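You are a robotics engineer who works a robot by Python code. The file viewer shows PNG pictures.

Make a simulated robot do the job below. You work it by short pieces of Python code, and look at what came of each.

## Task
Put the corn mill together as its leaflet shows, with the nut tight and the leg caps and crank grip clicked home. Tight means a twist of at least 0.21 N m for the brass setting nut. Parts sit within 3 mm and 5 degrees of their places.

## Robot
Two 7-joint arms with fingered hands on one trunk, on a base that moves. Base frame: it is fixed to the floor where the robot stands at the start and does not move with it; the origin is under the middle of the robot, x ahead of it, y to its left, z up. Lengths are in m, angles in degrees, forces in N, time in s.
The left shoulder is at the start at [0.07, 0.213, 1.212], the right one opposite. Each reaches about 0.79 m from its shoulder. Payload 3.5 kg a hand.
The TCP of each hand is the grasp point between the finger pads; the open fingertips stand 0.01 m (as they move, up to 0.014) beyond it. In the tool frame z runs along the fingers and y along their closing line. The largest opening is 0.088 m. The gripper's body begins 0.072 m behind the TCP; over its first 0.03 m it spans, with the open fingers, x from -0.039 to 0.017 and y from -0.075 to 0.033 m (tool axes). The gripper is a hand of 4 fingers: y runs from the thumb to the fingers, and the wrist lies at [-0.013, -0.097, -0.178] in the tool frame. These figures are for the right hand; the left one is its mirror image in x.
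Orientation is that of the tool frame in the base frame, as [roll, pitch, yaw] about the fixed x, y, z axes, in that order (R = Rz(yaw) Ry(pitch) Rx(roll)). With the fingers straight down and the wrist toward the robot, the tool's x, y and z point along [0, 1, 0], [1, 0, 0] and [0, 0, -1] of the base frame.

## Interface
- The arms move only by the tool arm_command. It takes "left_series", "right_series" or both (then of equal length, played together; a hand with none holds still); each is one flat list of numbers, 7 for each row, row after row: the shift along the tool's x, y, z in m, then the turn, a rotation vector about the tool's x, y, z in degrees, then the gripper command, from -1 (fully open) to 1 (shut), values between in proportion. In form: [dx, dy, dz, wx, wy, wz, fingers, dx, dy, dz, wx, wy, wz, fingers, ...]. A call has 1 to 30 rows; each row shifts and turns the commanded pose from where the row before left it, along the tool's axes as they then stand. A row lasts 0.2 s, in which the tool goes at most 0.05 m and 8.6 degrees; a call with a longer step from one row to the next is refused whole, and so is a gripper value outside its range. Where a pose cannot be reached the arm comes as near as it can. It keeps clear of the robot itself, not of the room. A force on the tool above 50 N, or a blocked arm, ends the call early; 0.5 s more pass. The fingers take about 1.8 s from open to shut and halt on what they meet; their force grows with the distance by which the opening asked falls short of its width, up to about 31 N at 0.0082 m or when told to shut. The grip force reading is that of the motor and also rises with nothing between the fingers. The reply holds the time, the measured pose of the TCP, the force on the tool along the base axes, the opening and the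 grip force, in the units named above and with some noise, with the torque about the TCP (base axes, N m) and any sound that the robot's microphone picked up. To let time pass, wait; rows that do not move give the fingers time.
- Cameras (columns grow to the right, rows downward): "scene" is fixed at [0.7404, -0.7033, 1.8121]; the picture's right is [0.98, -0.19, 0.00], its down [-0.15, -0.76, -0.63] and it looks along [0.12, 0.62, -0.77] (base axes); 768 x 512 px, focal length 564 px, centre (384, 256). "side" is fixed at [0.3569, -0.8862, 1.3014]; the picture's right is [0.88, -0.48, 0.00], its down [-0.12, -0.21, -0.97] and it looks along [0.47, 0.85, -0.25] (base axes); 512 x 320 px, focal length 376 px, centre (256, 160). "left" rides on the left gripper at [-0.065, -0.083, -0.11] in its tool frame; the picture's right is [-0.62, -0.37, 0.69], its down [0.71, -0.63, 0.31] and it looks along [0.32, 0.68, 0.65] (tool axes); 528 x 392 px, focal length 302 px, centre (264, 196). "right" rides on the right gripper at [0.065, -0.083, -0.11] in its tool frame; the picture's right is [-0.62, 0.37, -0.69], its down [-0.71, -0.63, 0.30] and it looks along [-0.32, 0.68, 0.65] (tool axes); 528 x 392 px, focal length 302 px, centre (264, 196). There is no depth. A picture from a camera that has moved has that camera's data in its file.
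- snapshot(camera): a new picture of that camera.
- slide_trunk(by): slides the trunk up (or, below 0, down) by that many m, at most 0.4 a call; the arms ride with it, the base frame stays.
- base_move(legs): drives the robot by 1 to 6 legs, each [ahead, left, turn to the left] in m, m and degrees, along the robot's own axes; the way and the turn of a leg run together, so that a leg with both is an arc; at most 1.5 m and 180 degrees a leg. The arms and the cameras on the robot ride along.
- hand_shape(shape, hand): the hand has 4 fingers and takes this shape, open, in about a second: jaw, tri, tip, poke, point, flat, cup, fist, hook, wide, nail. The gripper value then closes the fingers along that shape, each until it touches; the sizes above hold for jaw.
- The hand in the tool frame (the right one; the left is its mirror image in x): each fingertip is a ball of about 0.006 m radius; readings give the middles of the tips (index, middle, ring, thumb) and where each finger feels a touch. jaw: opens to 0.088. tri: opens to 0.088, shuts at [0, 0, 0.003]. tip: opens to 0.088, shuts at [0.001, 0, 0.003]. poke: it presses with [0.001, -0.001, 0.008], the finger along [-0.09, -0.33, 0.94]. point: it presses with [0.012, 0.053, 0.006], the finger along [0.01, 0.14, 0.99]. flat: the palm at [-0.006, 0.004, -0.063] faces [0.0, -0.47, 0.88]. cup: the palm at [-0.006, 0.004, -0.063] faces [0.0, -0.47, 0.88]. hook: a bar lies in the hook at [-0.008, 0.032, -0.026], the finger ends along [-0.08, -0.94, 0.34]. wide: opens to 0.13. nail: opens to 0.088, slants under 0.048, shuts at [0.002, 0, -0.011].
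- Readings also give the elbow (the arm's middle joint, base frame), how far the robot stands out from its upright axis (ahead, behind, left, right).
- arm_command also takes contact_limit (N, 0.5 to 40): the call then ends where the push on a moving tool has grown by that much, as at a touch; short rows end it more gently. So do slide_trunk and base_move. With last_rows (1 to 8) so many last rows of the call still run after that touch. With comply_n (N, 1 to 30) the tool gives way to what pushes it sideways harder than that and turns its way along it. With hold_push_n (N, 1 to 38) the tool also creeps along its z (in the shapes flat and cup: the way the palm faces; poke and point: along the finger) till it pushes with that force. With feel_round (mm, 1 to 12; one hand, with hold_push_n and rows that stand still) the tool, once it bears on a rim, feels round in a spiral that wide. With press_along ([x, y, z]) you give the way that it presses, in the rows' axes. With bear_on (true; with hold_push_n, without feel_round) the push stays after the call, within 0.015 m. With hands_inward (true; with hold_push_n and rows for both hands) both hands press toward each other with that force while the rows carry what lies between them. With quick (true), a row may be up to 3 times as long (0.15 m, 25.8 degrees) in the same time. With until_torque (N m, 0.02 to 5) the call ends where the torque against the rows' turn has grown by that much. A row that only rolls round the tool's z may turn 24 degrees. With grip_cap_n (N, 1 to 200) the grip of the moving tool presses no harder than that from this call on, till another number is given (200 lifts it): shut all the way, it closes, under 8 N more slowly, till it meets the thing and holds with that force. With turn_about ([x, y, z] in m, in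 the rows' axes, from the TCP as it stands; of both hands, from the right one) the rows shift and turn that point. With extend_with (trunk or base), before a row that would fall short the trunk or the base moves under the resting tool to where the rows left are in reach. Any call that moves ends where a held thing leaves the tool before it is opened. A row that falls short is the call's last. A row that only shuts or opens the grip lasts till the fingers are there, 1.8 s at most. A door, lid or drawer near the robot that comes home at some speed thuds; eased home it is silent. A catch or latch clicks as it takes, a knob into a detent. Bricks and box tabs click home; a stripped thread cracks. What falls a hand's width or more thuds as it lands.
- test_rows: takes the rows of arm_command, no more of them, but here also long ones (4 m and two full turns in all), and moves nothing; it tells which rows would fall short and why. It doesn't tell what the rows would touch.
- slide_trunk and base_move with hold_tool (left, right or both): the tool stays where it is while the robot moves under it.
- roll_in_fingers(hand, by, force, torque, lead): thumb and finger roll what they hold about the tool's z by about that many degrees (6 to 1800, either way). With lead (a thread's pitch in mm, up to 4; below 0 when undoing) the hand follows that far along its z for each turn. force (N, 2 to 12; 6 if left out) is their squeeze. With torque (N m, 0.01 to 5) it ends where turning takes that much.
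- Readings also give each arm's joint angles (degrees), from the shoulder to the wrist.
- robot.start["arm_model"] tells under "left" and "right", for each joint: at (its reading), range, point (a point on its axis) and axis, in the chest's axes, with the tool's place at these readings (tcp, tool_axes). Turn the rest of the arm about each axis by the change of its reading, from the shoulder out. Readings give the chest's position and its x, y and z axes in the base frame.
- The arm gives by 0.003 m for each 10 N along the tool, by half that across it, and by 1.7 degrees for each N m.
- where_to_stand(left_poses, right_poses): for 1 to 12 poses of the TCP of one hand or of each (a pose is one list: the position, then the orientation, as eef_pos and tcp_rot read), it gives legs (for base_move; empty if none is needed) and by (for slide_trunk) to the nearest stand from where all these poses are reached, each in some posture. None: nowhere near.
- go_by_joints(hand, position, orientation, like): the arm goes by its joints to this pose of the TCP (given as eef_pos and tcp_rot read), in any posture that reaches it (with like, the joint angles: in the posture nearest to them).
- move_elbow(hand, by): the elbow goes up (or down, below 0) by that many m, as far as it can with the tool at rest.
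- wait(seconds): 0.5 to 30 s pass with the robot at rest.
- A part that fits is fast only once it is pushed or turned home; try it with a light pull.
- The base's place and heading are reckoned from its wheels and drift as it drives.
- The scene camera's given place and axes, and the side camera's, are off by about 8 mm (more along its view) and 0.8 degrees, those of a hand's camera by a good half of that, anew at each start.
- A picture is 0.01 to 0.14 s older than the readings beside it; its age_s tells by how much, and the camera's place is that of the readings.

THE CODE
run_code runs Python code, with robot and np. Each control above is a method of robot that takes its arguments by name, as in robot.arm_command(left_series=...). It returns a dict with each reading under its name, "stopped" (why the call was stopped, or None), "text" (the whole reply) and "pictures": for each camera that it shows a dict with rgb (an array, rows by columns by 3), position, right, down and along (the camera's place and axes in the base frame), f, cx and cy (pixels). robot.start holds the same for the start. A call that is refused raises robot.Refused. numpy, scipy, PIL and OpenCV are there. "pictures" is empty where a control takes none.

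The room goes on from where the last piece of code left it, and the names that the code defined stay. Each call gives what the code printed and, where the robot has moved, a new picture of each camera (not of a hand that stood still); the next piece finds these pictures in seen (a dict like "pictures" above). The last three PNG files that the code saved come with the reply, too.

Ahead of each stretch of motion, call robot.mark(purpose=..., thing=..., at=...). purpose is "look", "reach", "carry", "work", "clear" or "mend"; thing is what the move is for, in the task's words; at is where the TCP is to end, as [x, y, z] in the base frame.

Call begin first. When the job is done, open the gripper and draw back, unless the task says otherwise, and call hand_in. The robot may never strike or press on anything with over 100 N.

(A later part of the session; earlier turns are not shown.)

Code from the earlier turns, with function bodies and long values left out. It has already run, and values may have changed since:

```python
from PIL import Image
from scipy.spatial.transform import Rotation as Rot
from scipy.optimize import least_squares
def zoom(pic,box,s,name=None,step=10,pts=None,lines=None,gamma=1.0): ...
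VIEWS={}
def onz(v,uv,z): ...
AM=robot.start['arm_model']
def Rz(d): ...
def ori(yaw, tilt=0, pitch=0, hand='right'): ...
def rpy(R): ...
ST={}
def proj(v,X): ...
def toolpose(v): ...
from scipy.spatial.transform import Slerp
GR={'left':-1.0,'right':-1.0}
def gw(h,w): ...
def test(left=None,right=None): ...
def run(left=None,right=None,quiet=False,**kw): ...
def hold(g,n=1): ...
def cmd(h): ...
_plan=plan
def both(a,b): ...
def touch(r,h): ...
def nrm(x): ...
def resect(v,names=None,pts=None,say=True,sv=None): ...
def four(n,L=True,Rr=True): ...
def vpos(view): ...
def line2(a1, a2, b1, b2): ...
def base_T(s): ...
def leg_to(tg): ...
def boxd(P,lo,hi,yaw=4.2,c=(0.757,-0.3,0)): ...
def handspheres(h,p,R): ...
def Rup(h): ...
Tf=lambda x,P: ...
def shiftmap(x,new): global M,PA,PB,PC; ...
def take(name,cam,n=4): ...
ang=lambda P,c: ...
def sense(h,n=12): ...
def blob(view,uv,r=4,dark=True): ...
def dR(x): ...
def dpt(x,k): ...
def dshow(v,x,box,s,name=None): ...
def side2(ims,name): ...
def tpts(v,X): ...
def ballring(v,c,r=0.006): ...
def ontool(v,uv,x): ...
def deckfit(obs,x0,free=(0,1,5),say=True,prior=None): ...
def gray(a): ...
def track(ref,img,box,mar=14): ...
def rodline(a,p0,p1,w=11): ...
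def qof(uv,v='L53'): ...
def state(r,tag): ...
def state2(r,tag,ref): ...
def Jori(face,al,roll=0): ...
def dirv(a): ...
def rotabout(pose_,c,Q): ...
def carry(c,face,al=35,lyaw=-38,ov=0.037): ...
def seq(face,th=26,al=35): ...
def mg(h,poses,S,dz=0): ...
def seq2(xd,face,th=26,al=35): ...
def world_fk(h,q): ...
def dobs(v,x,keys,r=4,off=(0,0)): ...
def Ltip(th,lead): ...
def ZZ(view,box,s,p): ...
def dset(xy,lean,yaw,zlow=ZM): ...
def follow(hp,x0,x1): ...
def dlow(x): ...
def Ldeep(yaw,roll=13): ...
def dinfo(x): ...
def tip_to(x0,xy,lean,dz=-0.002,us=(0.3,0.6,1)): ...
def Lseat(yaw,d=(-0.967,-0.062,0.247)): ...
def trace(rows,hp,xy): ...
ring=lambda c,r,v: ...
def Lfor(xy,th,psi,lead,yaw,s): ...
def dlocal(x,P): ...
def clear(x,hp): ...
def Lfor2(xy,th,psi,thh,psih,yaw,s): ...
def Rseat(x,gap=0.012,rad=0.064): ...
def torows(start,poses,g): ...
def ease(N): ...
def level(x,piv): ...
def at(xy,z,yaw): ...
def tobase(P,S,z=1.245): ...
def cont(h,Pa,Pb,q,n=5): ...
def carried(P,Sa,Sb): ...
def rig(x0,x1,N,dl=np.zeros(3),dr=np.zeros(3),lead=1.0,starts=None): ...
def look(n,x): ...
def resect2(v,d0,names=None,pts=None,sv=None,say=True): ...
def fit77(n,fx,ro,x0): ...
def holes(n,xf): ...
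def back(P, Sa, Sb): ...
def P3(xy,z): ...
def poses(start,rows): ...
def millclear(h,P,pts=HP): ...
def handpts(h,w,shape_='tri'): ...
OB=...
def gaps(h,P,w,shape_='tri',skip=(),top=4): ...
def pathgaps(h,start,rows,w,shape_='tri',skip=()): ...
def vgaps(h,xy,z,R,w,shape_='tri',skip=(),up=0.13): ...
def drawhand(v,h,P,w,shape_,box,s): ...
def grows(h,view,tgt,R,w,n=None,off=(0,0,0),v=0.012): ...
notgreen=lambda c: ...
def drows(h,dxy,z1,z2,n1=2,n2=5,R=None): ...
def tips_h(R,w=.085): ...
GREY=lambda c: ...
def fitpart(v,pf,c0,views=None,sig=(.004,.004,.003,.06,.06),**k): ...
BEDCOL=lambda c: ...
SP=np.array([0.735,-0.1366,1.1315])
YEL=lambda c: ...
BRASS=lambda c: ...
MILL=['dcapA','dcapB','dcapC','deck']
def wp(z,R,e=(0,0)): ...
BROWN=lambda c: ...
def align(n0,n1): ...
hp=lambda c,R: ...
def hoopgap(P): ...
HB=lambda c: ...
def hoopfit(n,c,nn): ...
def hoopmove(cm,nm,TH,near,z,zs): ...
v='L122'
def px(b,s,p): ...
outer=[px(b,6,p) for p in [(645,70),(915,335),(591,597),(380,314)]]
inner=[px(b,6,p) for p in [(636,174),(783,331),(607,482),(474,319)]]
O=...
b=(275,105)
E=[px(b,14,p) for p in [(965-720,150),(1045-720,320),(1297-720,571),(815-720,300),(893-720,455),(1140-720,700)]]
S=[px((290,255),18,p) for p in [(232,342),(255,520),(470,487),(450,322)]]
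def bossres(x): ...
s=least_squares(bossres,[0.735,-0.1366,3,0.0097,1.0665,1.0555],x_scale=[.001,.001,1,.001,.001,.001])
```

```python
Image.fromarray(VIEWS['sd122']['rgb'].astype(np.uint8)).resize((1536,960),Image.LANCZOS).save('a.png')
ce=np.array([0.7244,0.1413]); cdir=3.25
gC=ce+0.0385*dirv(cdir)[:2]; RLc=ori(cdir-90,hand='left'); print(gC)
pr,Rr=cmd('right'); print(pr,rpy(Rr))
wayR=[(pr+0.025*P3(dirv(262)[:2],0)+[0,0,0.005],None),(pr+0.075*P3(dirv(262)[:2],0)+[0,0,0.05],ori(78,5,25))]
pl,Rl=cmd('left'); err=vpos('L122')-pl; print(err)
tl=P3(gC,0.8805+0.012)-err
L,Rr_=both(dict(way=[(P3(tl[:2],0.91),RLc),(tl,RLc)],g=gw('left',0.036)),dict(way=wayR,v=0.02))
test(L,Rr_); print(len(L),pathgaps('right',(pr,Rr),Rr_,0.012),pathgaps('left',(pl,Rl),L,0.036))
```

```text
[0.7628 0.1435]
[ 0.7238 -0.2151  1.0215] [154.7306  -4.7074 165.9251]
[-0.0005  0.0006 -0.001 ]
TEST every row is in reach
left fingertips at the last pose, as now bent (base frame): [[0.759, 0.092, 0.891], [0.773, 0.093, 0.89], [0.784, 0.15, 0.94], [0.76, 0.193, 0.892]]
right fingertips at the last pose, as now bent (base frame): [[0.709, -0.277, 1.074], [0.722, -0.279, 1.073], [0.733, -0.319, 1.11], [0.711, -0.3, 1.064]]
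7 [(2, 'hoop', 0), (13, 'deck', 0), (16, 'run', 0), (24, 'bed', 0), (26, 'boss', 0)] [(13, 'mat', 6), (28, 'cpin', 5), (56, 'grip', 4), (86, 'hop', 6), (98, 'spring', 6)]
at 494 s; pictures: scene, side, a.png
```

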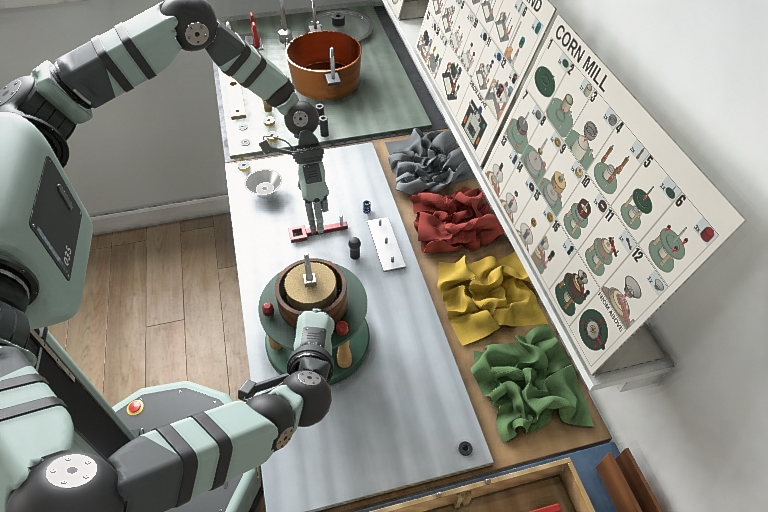

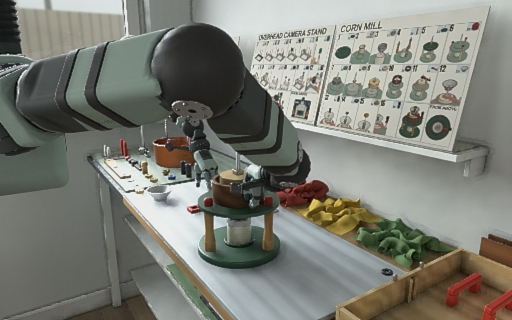

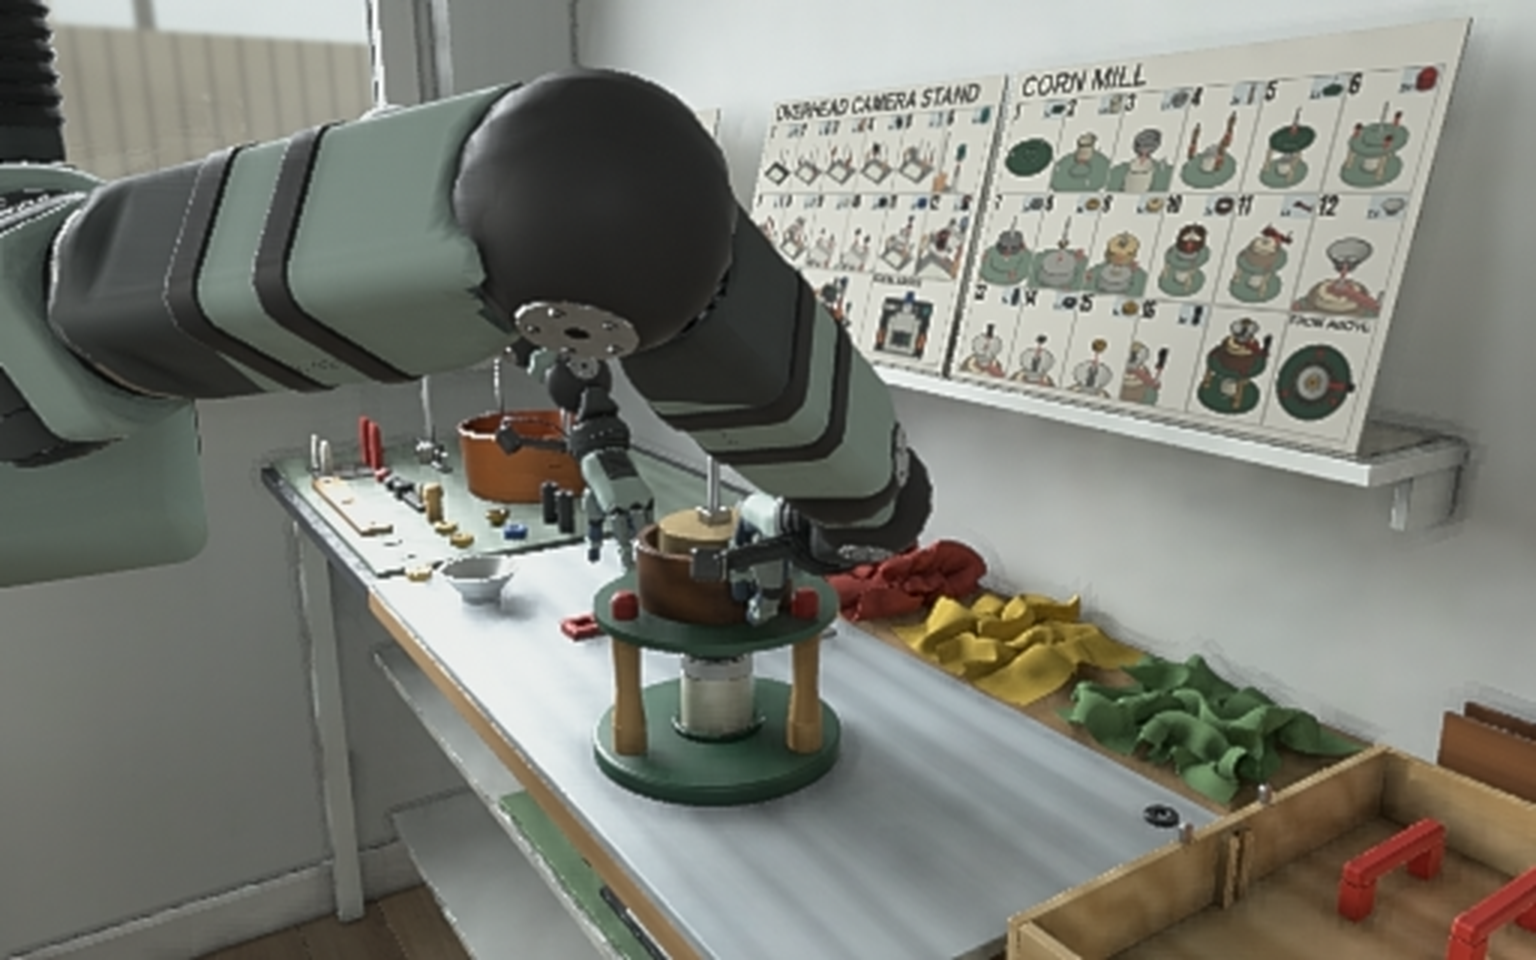

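```python
tl=P3(gC,0.8805+0.007)-err*[1,1,0.5]
L,Rr_=both(dict(way=[(P3(tl[:2],0.905),RLc),(tl,RLc)],g=gw('left',0.032),v=0.012),dict(way=wayR,v=0.016))
robot.mark(purpose='reach',thing='crank',at=[float(x) for x in tl])
r=run(left=L,right=Rr_)
four('123')
v='L123'
K=[P3(ce+0.0184*np.sqrt(2)*dirv(cdir+k)[:2],0.882) for k in (45,135,225,315)]
zoom(VIEWS[v],(200,120,480,340),4,'a.png',pts=[proj(v,k) for k in K])
print(r['left_fingertips'],vpos(v))
```

```text
t 498.0 stopped None
  > left joints allow a turn about the tool's z of: [130.0, -320.0]
  > right joints allow a turn about the tool's z of: [290.0, -130.0]
  left [0.7635, 0.1429, 0.8885] [179.9, 0.4, 3.4] F [0.4, -0.4, 0.0] T [0.03, -0.04, -0.04] w 0.0321 g 0.1 q [105.8, 17.0, -6.4, 76.8, -44.7, -30.4, -81.9] el [0.605, 0.2366, 1.2965]
   cam-tcp [0.7624 0.1447 0.8863] [179.98   0.41   3.32]
t 498.0 stopped None
  > left joints allow a turn about the tool's z of: [130.0, -320.0]
  > right joints allow a turn about the tool's z of: [290.0, -130.0]
  right [0.7138, -0.2916, 1.0715] [155.0, -4.6, 170.0] F [1.2, 0.5, 0.0] T [-0.02, 0.03, -0.02] w 0.0124 g 0.1 q [130.0, 65.0, 30.0, 101.3, 5.6, -50.8, -102.6] el [0.4484, -0.5388, 1.3163]
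   cam-tcp [ 0.7135 -0.2901  1.0707] [155.01  -4.54 169.96]
[[-0.0073, 0.021, 0.0028], [0.0066, 0.0209, 0.0024], [0.0205, -0.0064, -0.0465], [-0.0001, -0.0219, 0.0018]] [0.7624 0.1447 0.8863]
at 498 s; pictures: scene, right, left, side, a.png
```

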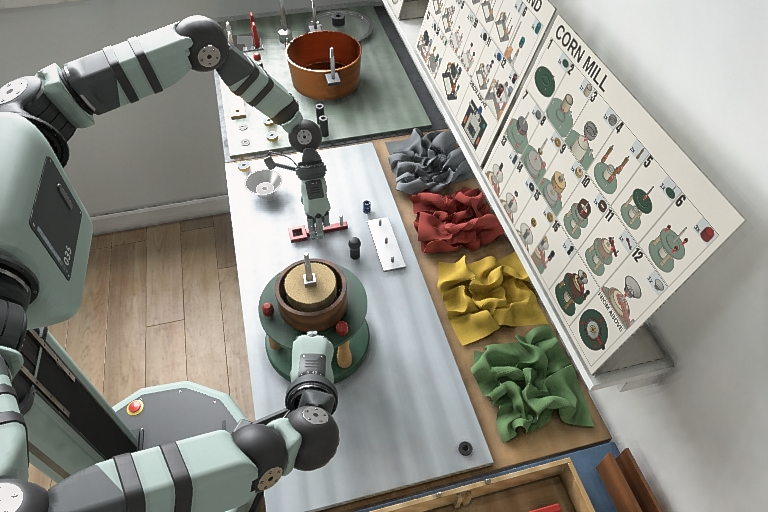

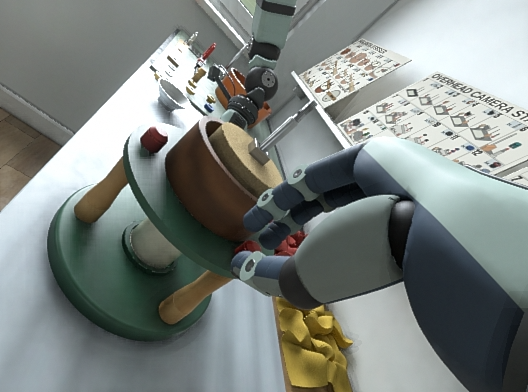

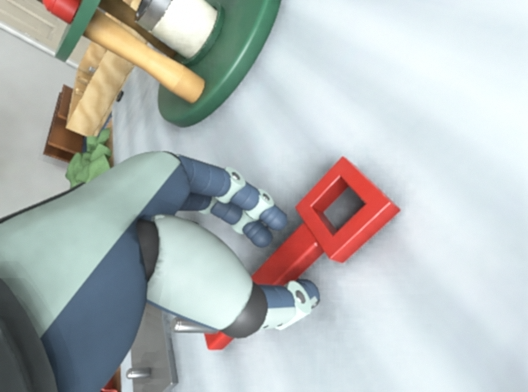

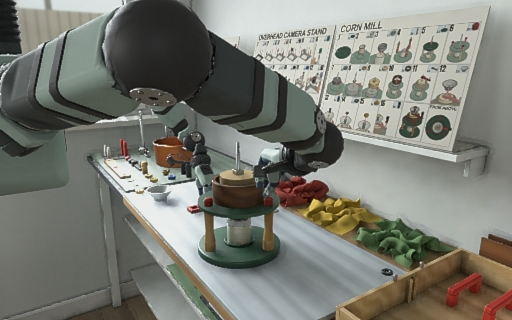

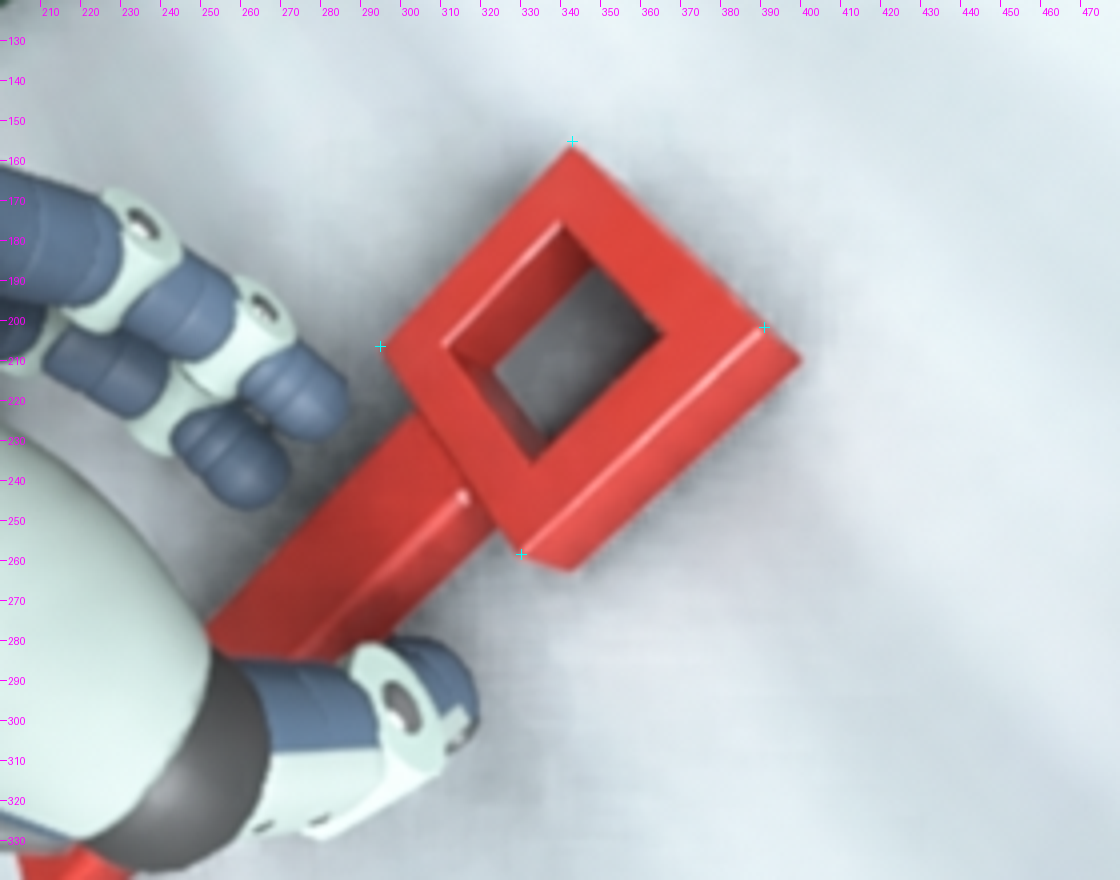

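```python
rows=drows('left',(0.0003,-0.0014),0.003,0.0062,n1=1,n2=2)
rows[:,6]=np.linspace(GR['left'],gw('left',0.024),len(rows))
robot.mark(purpose='reach',thing='crank',at=[0.7628,0.1435,0.880])
r=run(left=rows,contact_limit=3)
r=run(left=hold(1,3),grip_cap_n=11); touch(r,'left')
take('L124','left'); v='L124'
zoom(VIEWS[v],(200,120,480,340),4,'a.png',pts=[proj(v,k) for k in K])
```

```text
t 499.1 stopped None
  > left joints allow a turn about the tool's z of: [140.0, -210.0]
  left [0.764, 0.1421, 0.8823] [180.0, 0.3, 3.4] F [-0.1, 0.7, 0.0] T [0.03, -0.02, -0.02] w 0.0272 g 0.0 q [104.8, 16.8, -5.9, 75.9, -44.5, -30.2, -81.8] el [0.6064, 0.2362, 1.2909]
   cam-tcp [0.7635 0.1417 0.8808] [179.99   0.3    3.42]
t 500.4 stopped None
  > left joints allow a turn about the tool's z of: [140.0, -210.0]
  left [0.7657, 0.1421, 0.8821] [180.0, 0.3, 3.4] F [0.8, 1.2, 1.2] T [-0.02, -0.01, -0.01] w 0.0099 g 11.2 q [104.8, 16.8, -5.9, 75.8, -44.5, -30.2, -81.7] el [0.6107, 0.2334, 1.2872]
   cam-tcp [0.7637 0.1423 0.8807] [-179.97    0.31    3.43]
[[-0.0071, 0.011, 0.0052], [0.0067, 0.0108, 0.0033], [0.0212, -0.0059, -0.0494], [-0.0001, -0.0129, 0.003]] ['left_touch: [[-0.0072, 0.0083, 0.0036], [0.0069, 0.0065, 0.0027], -, [0.0006, -0.0083, 0.0021]]']
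at 500 s; pictures: scene, left, side, a.png
```

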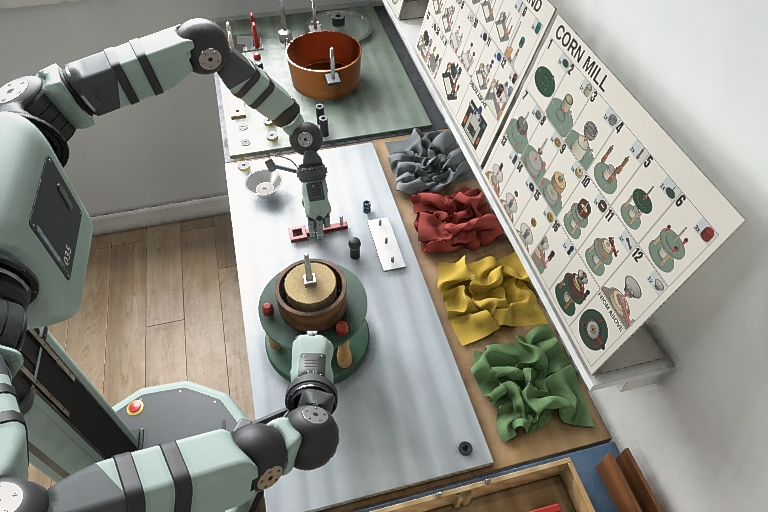

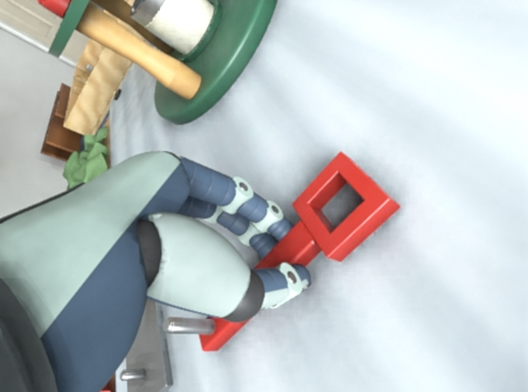

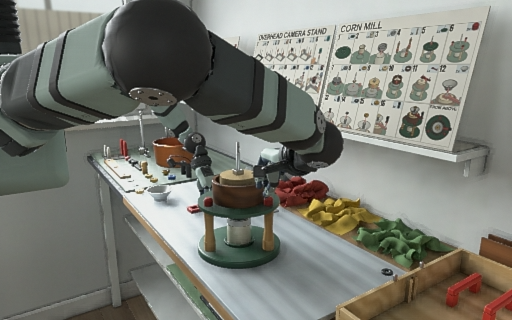

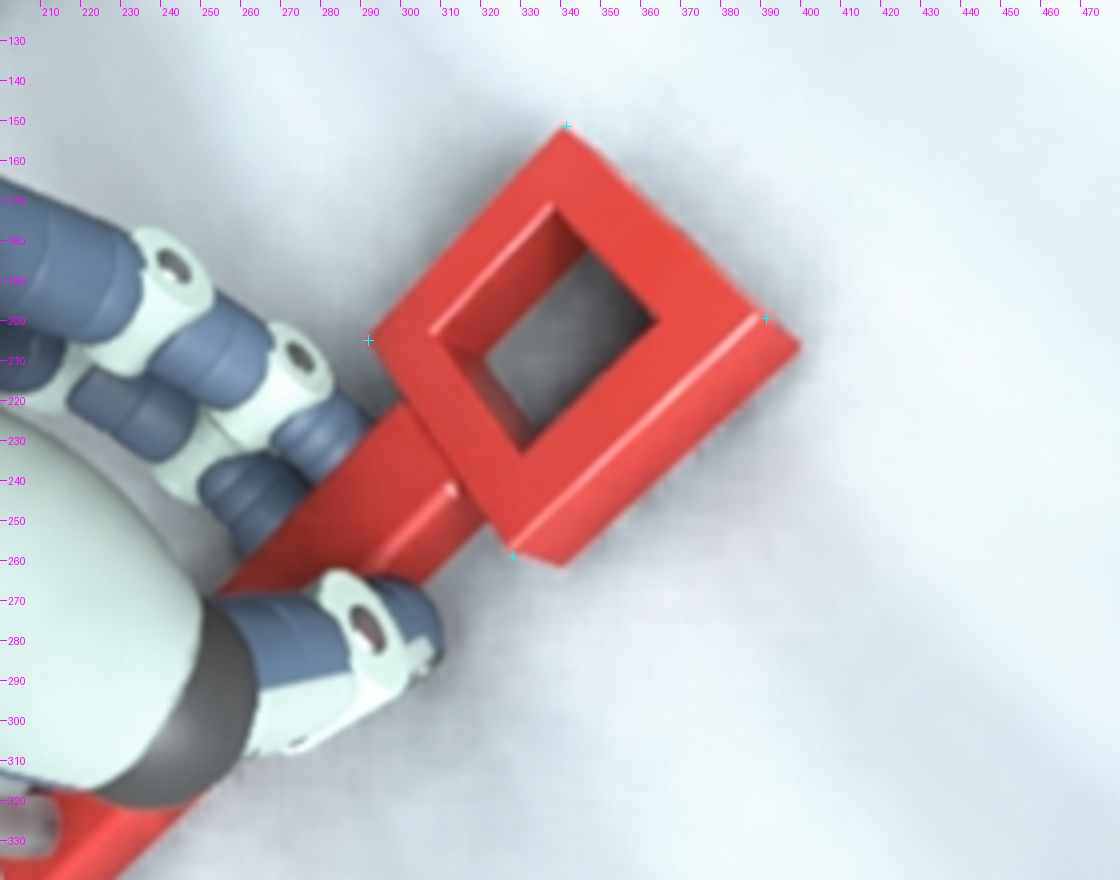

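```python
pc,Rc=cmd('left'); OB.pop('cpin',None)
rows=_plan('left',[(pc+[0,0,0.05],Rc)],v=0.014,start=(pc,Rc))
robot.mark(purpose='carry',thing='crank',at=[0.735,-0.097,1.145])
r=run(left=rows); touch(r,'left')
take('L125','left'); v='L125'
p4,R4=toolpose('L124'); Kt=[R4.T@(k-p4) for k in K]; p5,R5=toolpose(v)
zoom(VIEWS[v],(150,120,430,360),4,'a.png',pts=[proj(v,p5+R5@k) for k in Kt])
```

```text
t 502.0 stopped None
  > left joints allow a turn about the tool's z of: [130.0, -310.0]
  left [0.7642, 0.1415, 0.9316] [180.0, 0.3, 3.3] F [0.2, 0.7, -1.7] T [0.0, 0.0, 0.03] w 0.0096 g 10.9 q [113.6, 16.2, -8.1, 81.8, -45.1, -32.3, -80.1] el [0.6013, 0.2345, 1.3334]
   cam-tcp [0.7649 0.1399 0.9309] [179.97   0.42   3.44]
[[-0.0068, 0.0114, 0.0041], [0.0074, 0.0106, 0.0037], [0.0211, -0.0039, -0.0551], [-0.0001, -0.0129, 0.003]] ['left_touch: [[-0.0074, 0.0067, 0.0029], [0.007, 0.0071, 0.0044], -, [-0.0002, -0.0091, 0.0029]]']
at 502 s; pictures: scene, left, side, a.png
```

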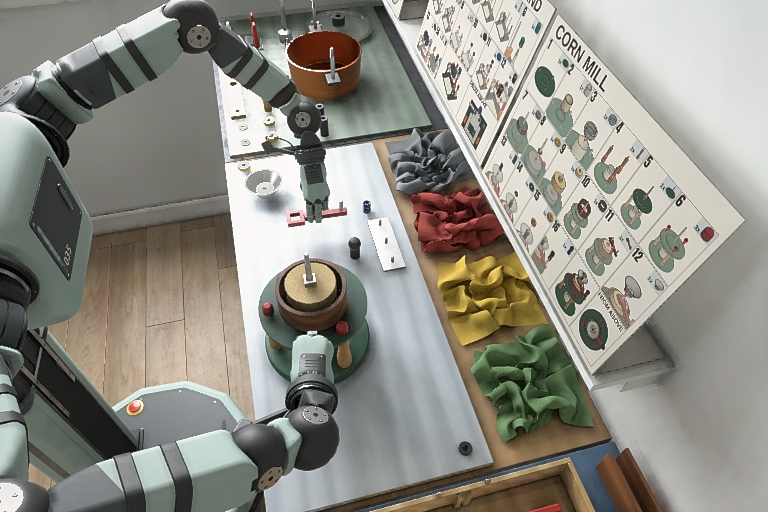

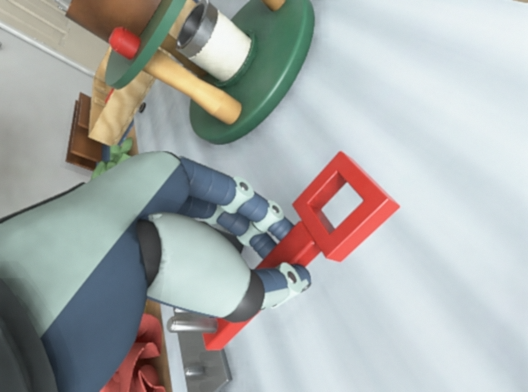

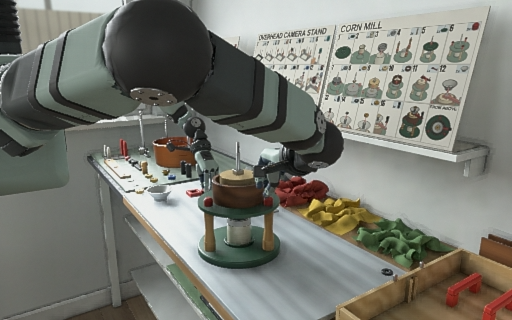

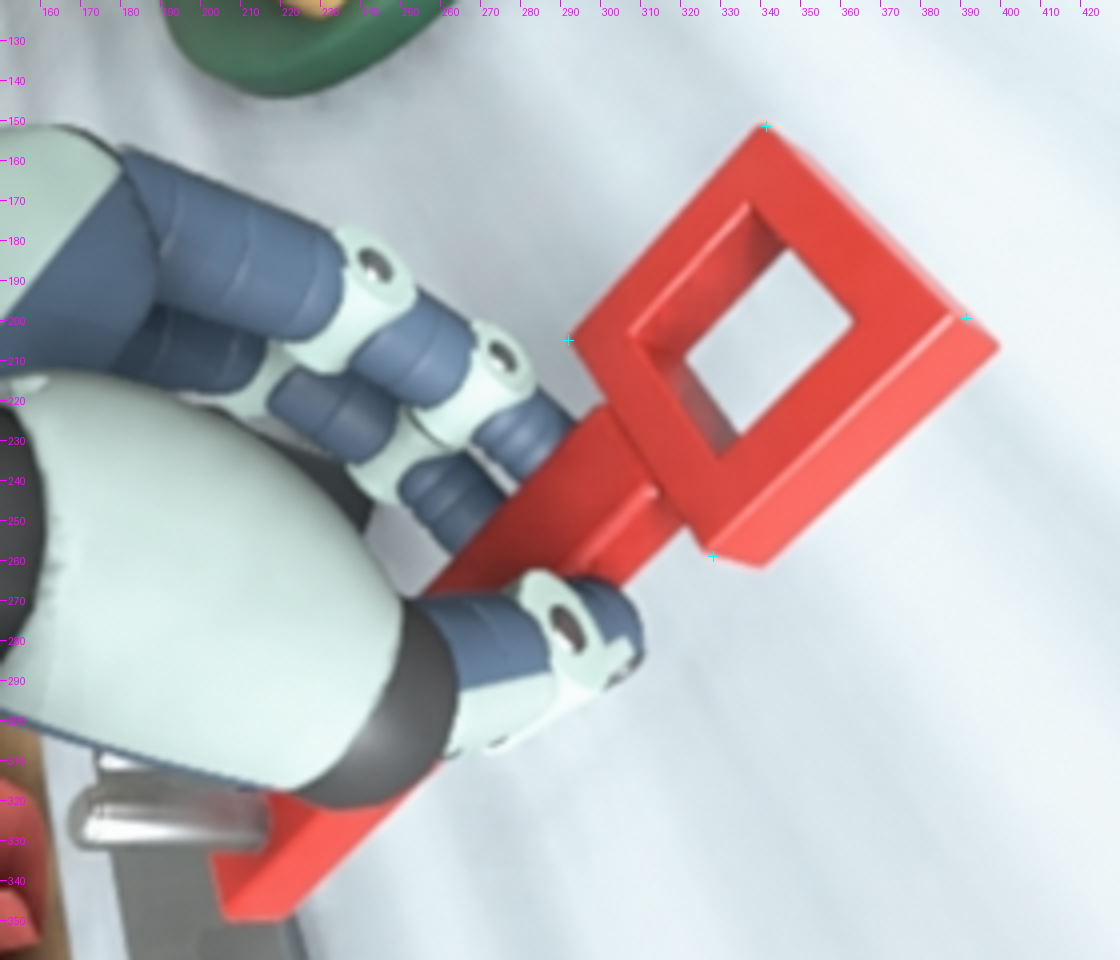

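```python
def crankpts(ho=0.0183,hi=0.0106,th=0.0115):
    o=[(-1,-1),(-1,1),(1,1),(1,-1)]
    return {**{'o%d'%i:np.array([a*ho,b*ho,0]) for i,(a,b) in enumerate(o)},**{'O%d'%i:np.array([a*ho,b*ho,-th]) for i,(a,b) in enumerate(o)},
            **{'i%d'%i:np.array([a*hi,b*hi,0]) for i,(a,b) in enumerate(o)},**{'I%d'%i:np.array([a*hi,b*hi,-th]) for i,(a,b) in enumerate(o)}}
obs={'o0':(763,122),'o1':(955,315),'o2':(706,548),'o3':(568,340),'O1':(1001,346),'O2':(763,570),'i0':(751,204),'i1':(855,321),'i2':(720,456),'i3':(631,332),'I0':(790,247),'I3':(684,357)}
obs={k:px((150,120),4,p) for k,p in obs.items()}
def fitcrank(v,obs,c0,a0):
    def res(x):
        Rk=Rz(x[3])@Rot.from_rotvec([x[4],x[5],0],degrees=True).as_matrix(); C=crankpts(x[6],x[7],x[8])
        return np.r_[np.ravel([proj(v,x[:3]+Rk@C[k])-p for k,p in obs.items()])/0.4,(x[2]-c0[2])/0.0005,x[4]/1.5,x[5]/1.5]
    s=least_squares(res,np.r_[c0,a0,0,0,0.0183,0.0106,0.0115],x_scale=[.001]*3+[1]*3+[.001]*3); x=s.x; print(x,np.abs(s.fun).max())
    return x[:3],Rz(x[3])@Rot.from_rotvec([x[4],x[5],0],degrees=True).as_matrix()
c5,Rk=fitcrank('L125',obs,p5+R5@np.mean(Kt,0),3.3)
cT=R5.T@(c5-p5); RkT=R5.T@Rk; print(cT,RkT)
Rpl=Rz(91)@RkT.T; print(rpy(Rpl))
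hov=P3(SP[:2],1.1315+0.0115+0.008)-Rpl@cT; print(hov)
pc,Rc=cmd('left')
mid1=np.array([0.757,0.10,1.07]); mid2=np.array([0.740,-0.03,1.158])
sl_=Slerp([0,1],Rot.from_matrix([Rc,Rpl]))
rowsL=_plan('left',[(mid1,sl_(0.35).as_matrix()),(mid2,sl_(0.85).as_matrix()),(hov,Rpl)],v=0.028,wv=6,start=(pc,Rc))
test(rowsL); print(len(rowsL),pathgaps('left',(pc,Rc),rowsL,0.012))
for P in poses((pc,Rc),rowsL): print(P[0]+P[1]@cT, end=' ')
print(vgaps('left',hov[:2],1.0655,Rpl,0.012))
```

```text
[0.7259 0.138  0.9322 3.3988 0.1304 0.2267 0.0183 0.0106 0.0112] 4.75736510911787
[-0.039  -0.0004 -0.0011] [[ 1.      0.0007 -0.0034]
 [ 0.0007 -1.      0.0028]
 [-0.0034 -0.0028 -1.    ]]
[179.8418   0.1959  91.0419]
[ 0.7347 -0.0976  1.1498]
TEST every row is in reach
left fingertips at the last pose, as now bent (base frame): [[0.746, -0.105, 1.146], [0.746, -0.09, 1.146], [0.731, -0.076, 1.205], [0.722, -0.098, 1.147]]
17 [(29, 'spindle', 16), (63, 'mat', 0), (67, 'grip', 0), (76, 'runboss', 16), (84, 'run', 16)]
[0.7241 0.1368 0.9442] [0.7238 0.1298 0.9678] [0.7236 0.1192 0.9976] [0.7236 0.1073 1.0248] [0.7238 0.0943 1.0487] [0.7243 0.0807 1.0685] [0.725  0.066  1.0853] [0.7256 0.0493 1.102 ] [0.7262 0.0309 1.1179] [0.727  0.0112 1.1322] [ 0.7279 -0.0097  1.1442] [ 0.729  -0.0316  1.1531] [ 0.7304 -0.0541  1.1583] [ 0.7319 -0.0773  1.159 ] [ 0.7334 -0.1043  1.1568] [ 0.7345 -0.1262  1.1533] [ 0.735  -0.1366  1.151 ] [(0, 'run'), (11, 'hoop'), (16, 'runboss'), (18, 'spindle')]
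at 502 s; pictures: scene, side
```

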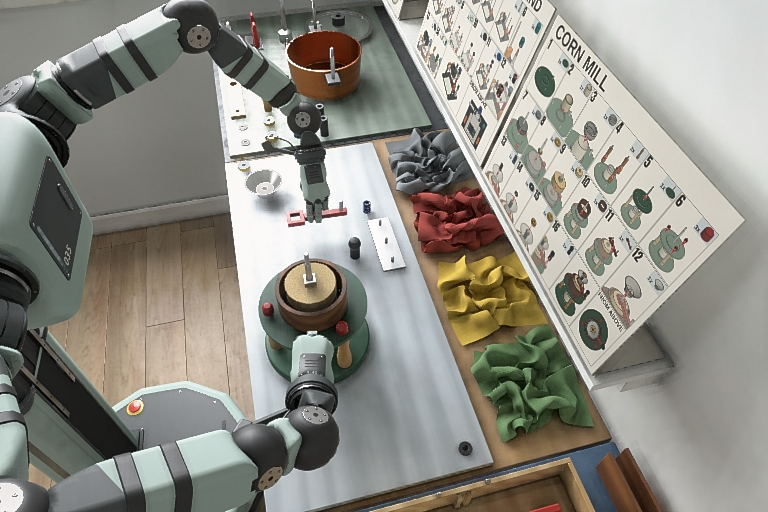

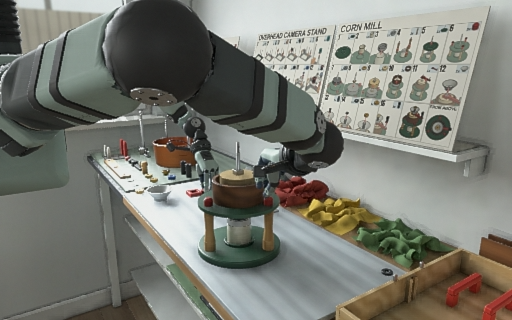

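```python
robot.mark(purpose='carry',thing='crank',at=[float(x) for x in hov])
r=run(left=rowsL)
four('126'); resect('L126',MILL); resect('R126',MILL)
v='L126'; p,R=toolpose(v); p=vpos(v); C=crankpts(); c=p+R@cT; Rk=R@RkT; print(c,rpy(Rk))
zoom(VIEWS[v],(250,100,500,340),4,'a.png',pts=[proj(v,c+Rk@q) for q in C.values()]+[proj(v,SP)])
side2([zoom(VIEWS['R126'],(240,40,400,200),4.5,pts=[proj('R126',c+Rk@q) for q in C.values()]+[proj('R126',SP)]),zoom(VIEWS['sc126'],(270,215,350,295),9,pts=[proj('sc126',c+Rk@q) for q in C.values()]+[proj('sc126',SP)])],'b.png')
```

```text
t 506.6 stopped None
  > left joints allow a turn about the tool's z of: [140.0, 0.0]
  left [0.734, -0.0961, 1.1497] [-179.8, 0.1, 90.9] F [0.1, -0.1, -2.1] T [0.02, 0.01, -0.02] w 0.0079 g 10.6 q [160.2, -15.2, 39.8, 107.4, 26.8, -16.6, 27.5] el [0.4435, 0.0531, 1.4989]
   cam-tcp [ 0.7347 -0.0967  1.1491] [-179.82    0.09   90.82]
L126 dv [ 0.6 -0.7 -2.3] [-0.13 -0.01 -0.07] {'dcapA': (9, 1.01), 'dcapB': (34, 0.3), 'dcapC': (17, 0.7), 'deck': (125, 0.1)}
R126 dv [-0.4 -0.7 -0.6] [-0.05 -0.02  0.03] {'dcapC': (29, 0.32), 'deck': (62, 0.17)}
[ 0.7354 -0.1365  1.148 ] [ 0.3404 -0.1072 90.7747]
at 507 s; pictures: scene, left, side, a.png, b.png
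```

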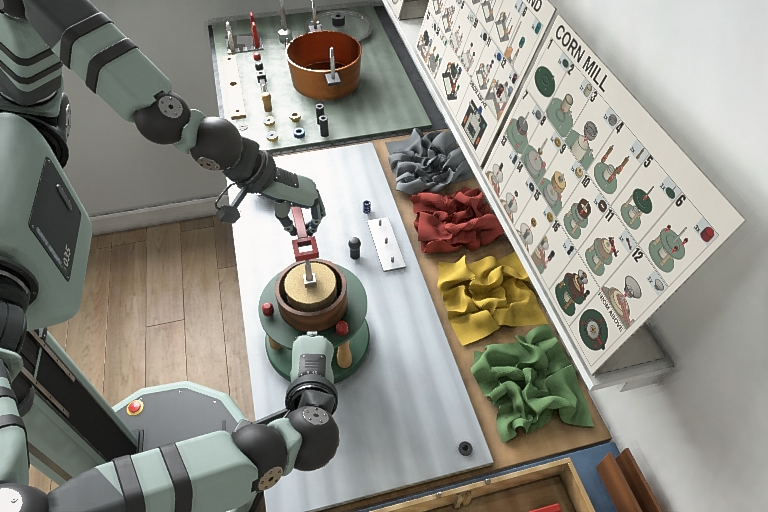

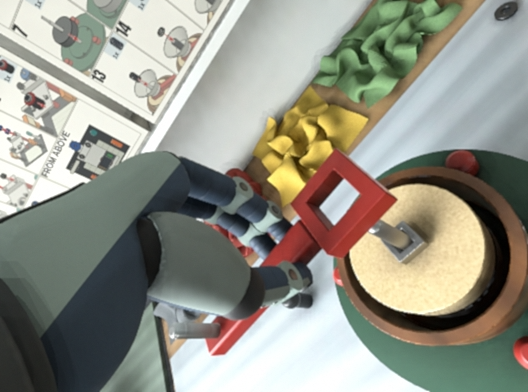

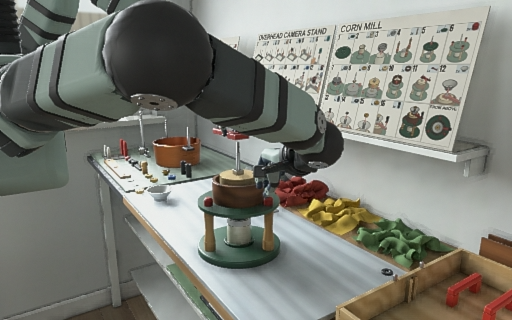

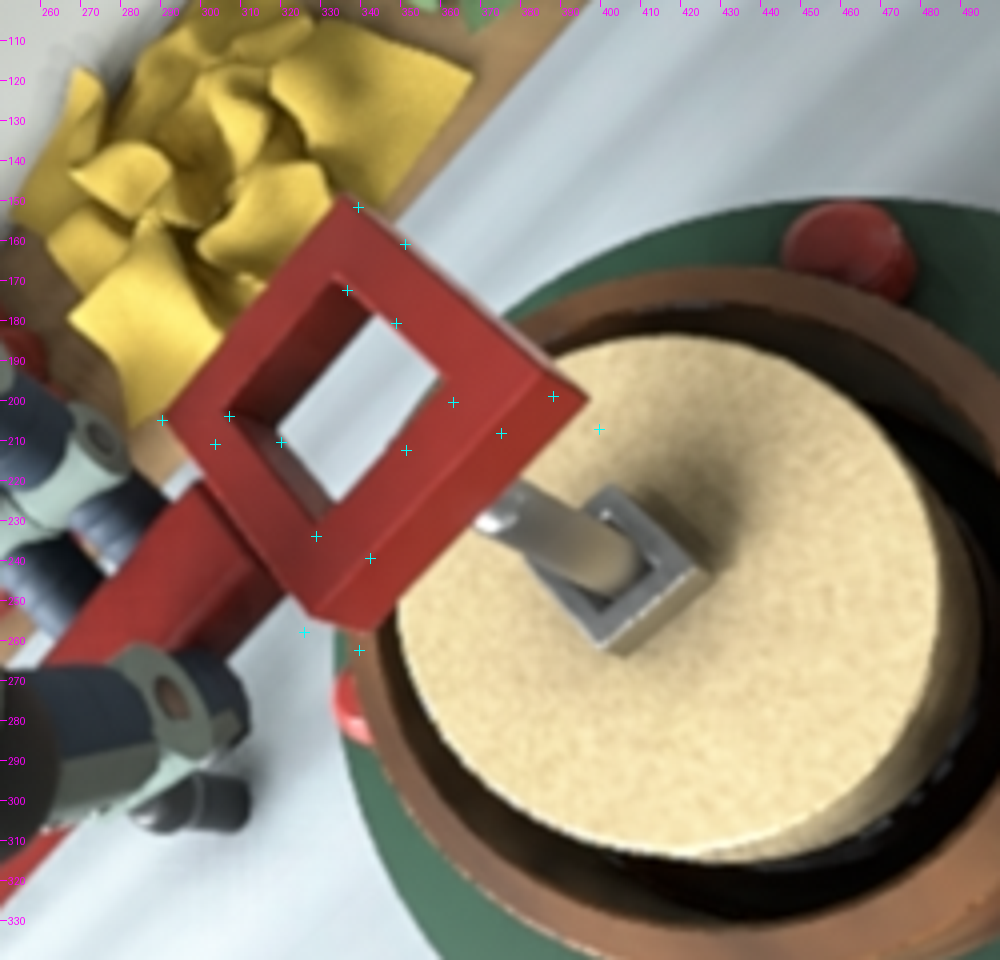

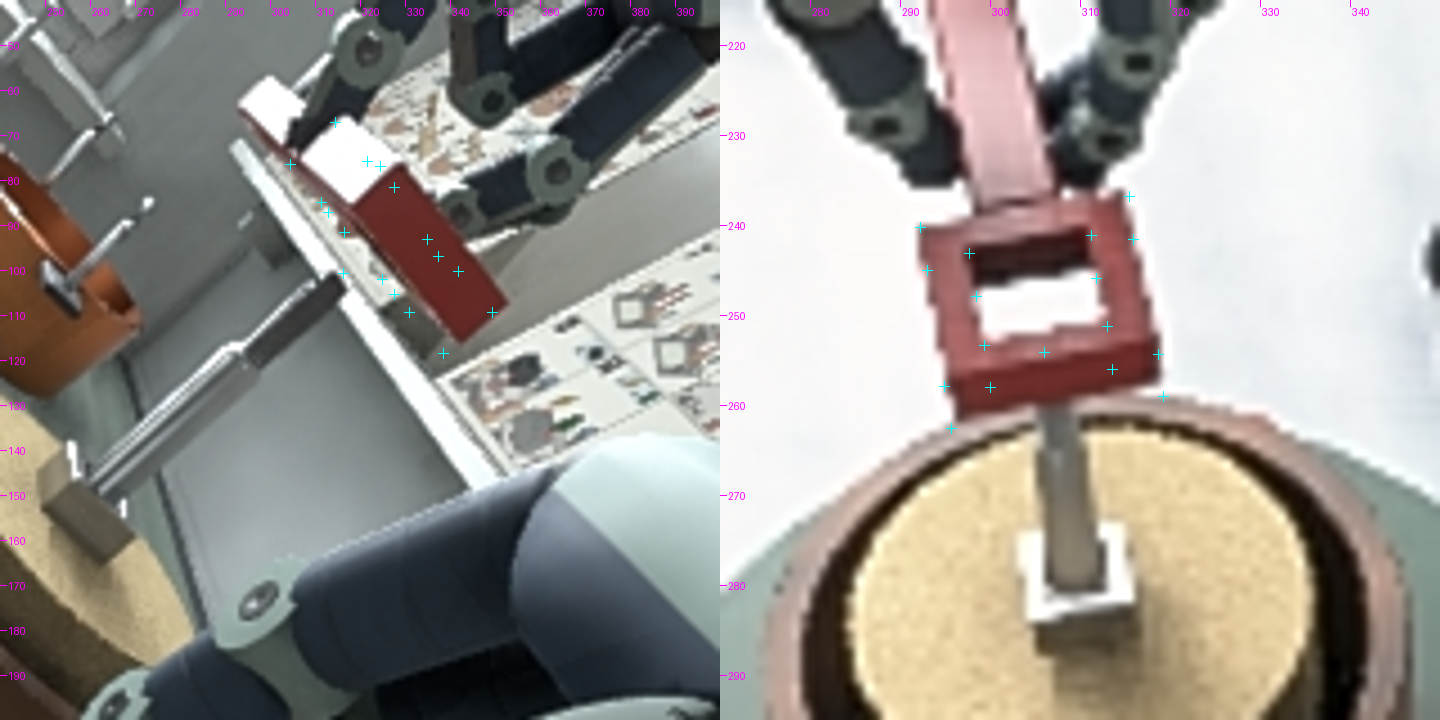

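```python
def fitcrank2(obs,c0,a0):
    def res(x):
        Rk=Rz(x[3])@Rot.from_rotvec([x[4],x[5],0],degrees=True).as_matrix(); C=crankpts(0.0183,0.0106,0.0112); o=[]
        for j,(v,d) in enumerate(obs.items()):
            o.append(np.ravel([proj(v,x[:3]+Rk@C[k])-p for k,p in d.items()])/0.4)
        r=np.concatenate(o); return r/(1+(r/2)**2)**.3
    s=least_squares(res,np.r_[c0,a0,0,0],x_scale=[.001]*3+[1]*3); x=s.x; print('crank',x,np.round(s.fun,1))
    return x[:3],Rz(x[3])@Rot.from_rotvec([x[4],x[5],0],degrees=True).as_matrix()
oL={k:px((250,100),4,p) for k,p in dict(o0=(345,193),o1=(535,370),o2=(312,612),o3=(163,415),O1=(591,399),O2=(373,631),i0=(338,281),i1=(441,375),i2=(318,521),i3=(228,410),I0=(376,312),I3=(277,428)).items()}
oR={k:px((240,40),4.5,p) for k,p in dict(o1=(402,164),O1=(355,205),o0=(509,303),O0=(461,344),o2=(347,117),O2=(300,157)).items()}
oS={k:px((270,215),9,(p[0]-720,p[1])) for k,p in dict(o2=(918,228),o3=(1126,190),o1=(947,375),o0=(1157,335),O1=(955,421),O0=(1163,380)).items()}
c6,Rk6=fitcrank2({'L126':oL},c,91)
c6,Rk6=fitcrank2({'L126':oL,'R126':oR,'sc126':oS},c,91)
B=np.array([onz('L126',px((250,100),4,p),1.066) for p in [(612,484),(700,565),(603,647)]]); print(B,(B[0]+B[2])/2,np.degrees(np.arctan2(*(B[1:]-B[:-1])[:,[1,0]].T)))
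print(AM['left']['range'])
```

```text
crank [ 0.7386 -0.1366  1.1463 93.1508  0.2805  1.7538] [-1.4  2.2  2.2 -0.5 -0.5  1.2  0.4  0.7 -2.   0.4 -2.7 -0.7 -0.9 -1.1  1.4  2.4  0.2 -0.9 -0.1 -1.1  3.  -1.5  1.4  1.7]
crank [ 0.7358 -0.1375  1.1504 92.7538  1.4428  3.0958] [-1.3 -1.2  2.8 -1.5 -1.9  3.1 -0.9  1.1  1.9 -0.4 -2.4  2.6 -1.2 -2.5  1.6  2.2 -1.2  1.5 -1.3 -0.9  3.5 -2.5  2.   1.9  0.4 -2.4 -1.3 -1.2  0.3  1.3  0.2
  1.2 -1.7 -0.  -0.6  0.5  0.3  0.1  0.3  1.3  0.6  0.9  1.5  1.8  0.   0.6  1.   1.7]
[[ 0.7447 -0.1452  1.066 ]
 [ 0.7259 -0.1461  1.066 ]
 [ 0.7257 -0.1267  1.066 ]] [ 0.7352 -0.136   1.066 ] [-177.2652   90.663 ]
[[-66.0, 170.0], [-23.0, 147.0], [-147.0, 147.0], [2.0, 144.0], [-84.0, 84.0], [-115.0, 115.0], [-172.0, 172.0]]
at 507 s; pictures: none, as the robot has not moved
```

```python
Rk6=Rz(92.8)@Rot.from_rotvec([1.1,2.8,0],degrees=True).as_matrix()
pc,Rc=cmd('left'); dR=Rz(91.3)@Rk6.T
tgt=P3([0.7351,-0.1363],1.066+0.0112+0.005)
p2=tgt+dR@(pc-c6); R2=dR@Rc; print(p2,rpy(R2))
rowsL=_plan('left',[(np.r_[p2[:2],pc[2]-0.025],R2),(p2,R2)],v=0.012,start=(pc,Rc))
robot.mark(purpose='carry',thing='crank',at=[float(x) for x in p2])
r=run(left=rowsL)
four('127'); resect('L127',MILL); resect('R127',MILL)
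Rk=Rz(91.3); c=tgt
zoom(VIEWS['L127'],(270,120,450,300),5.5,'a.png',pts=[proj('L127',c+Rk@q) for q in C.values()])
side2([zoom(VIEWS['R127'],(220,100,320,200),7,pts=[proj('R127',c+Rk@q) for q in C.values()]),zoom(VIEWS['sc127'],(285,250,335,300),14,pts=[proj('sc127',c+Rk@q) for q in C.values()])],'b.png')
```

```text
[ 0.7356 -0.0964  1.0834] [178.8714  -2.5458  89.5586]
t 508.7 stopped None
  > left joints allow a turn about the tool's z of: [200.0, 0.0]
  left [0.7374, -0.0963, 1.0841] [178.9, -2.7, 89.6] F [-0.1, -0.3, -1.0] T [0.0, -0.01, -0.01] w 0.0077 g 11.3 q [144.9, -13.4, 47.3, 107.8, 43.1, -3.5, 24.2] el [0.5072, 0.0599, 1.4634]
   cam-tcp [ 0.7359 -0.096   1.0835] [178.82  -2.68  89.78]
L127 dv [ 0.7 -1.7 -1.6] [-0.09  0.02  0.03] {'dcapB': (45, 0.29), 'dcapC': (31, 0.75), 'deck': (54, 0.11)}
R127 dv [-0.3 -0.7 -0.6] [-0.05 -0.02  0.02] {'dcapC': (29, 0.27), 'deck': (61, 0.15)}
at 509 s; pictures: scene, left, side, a.png, b.png
```

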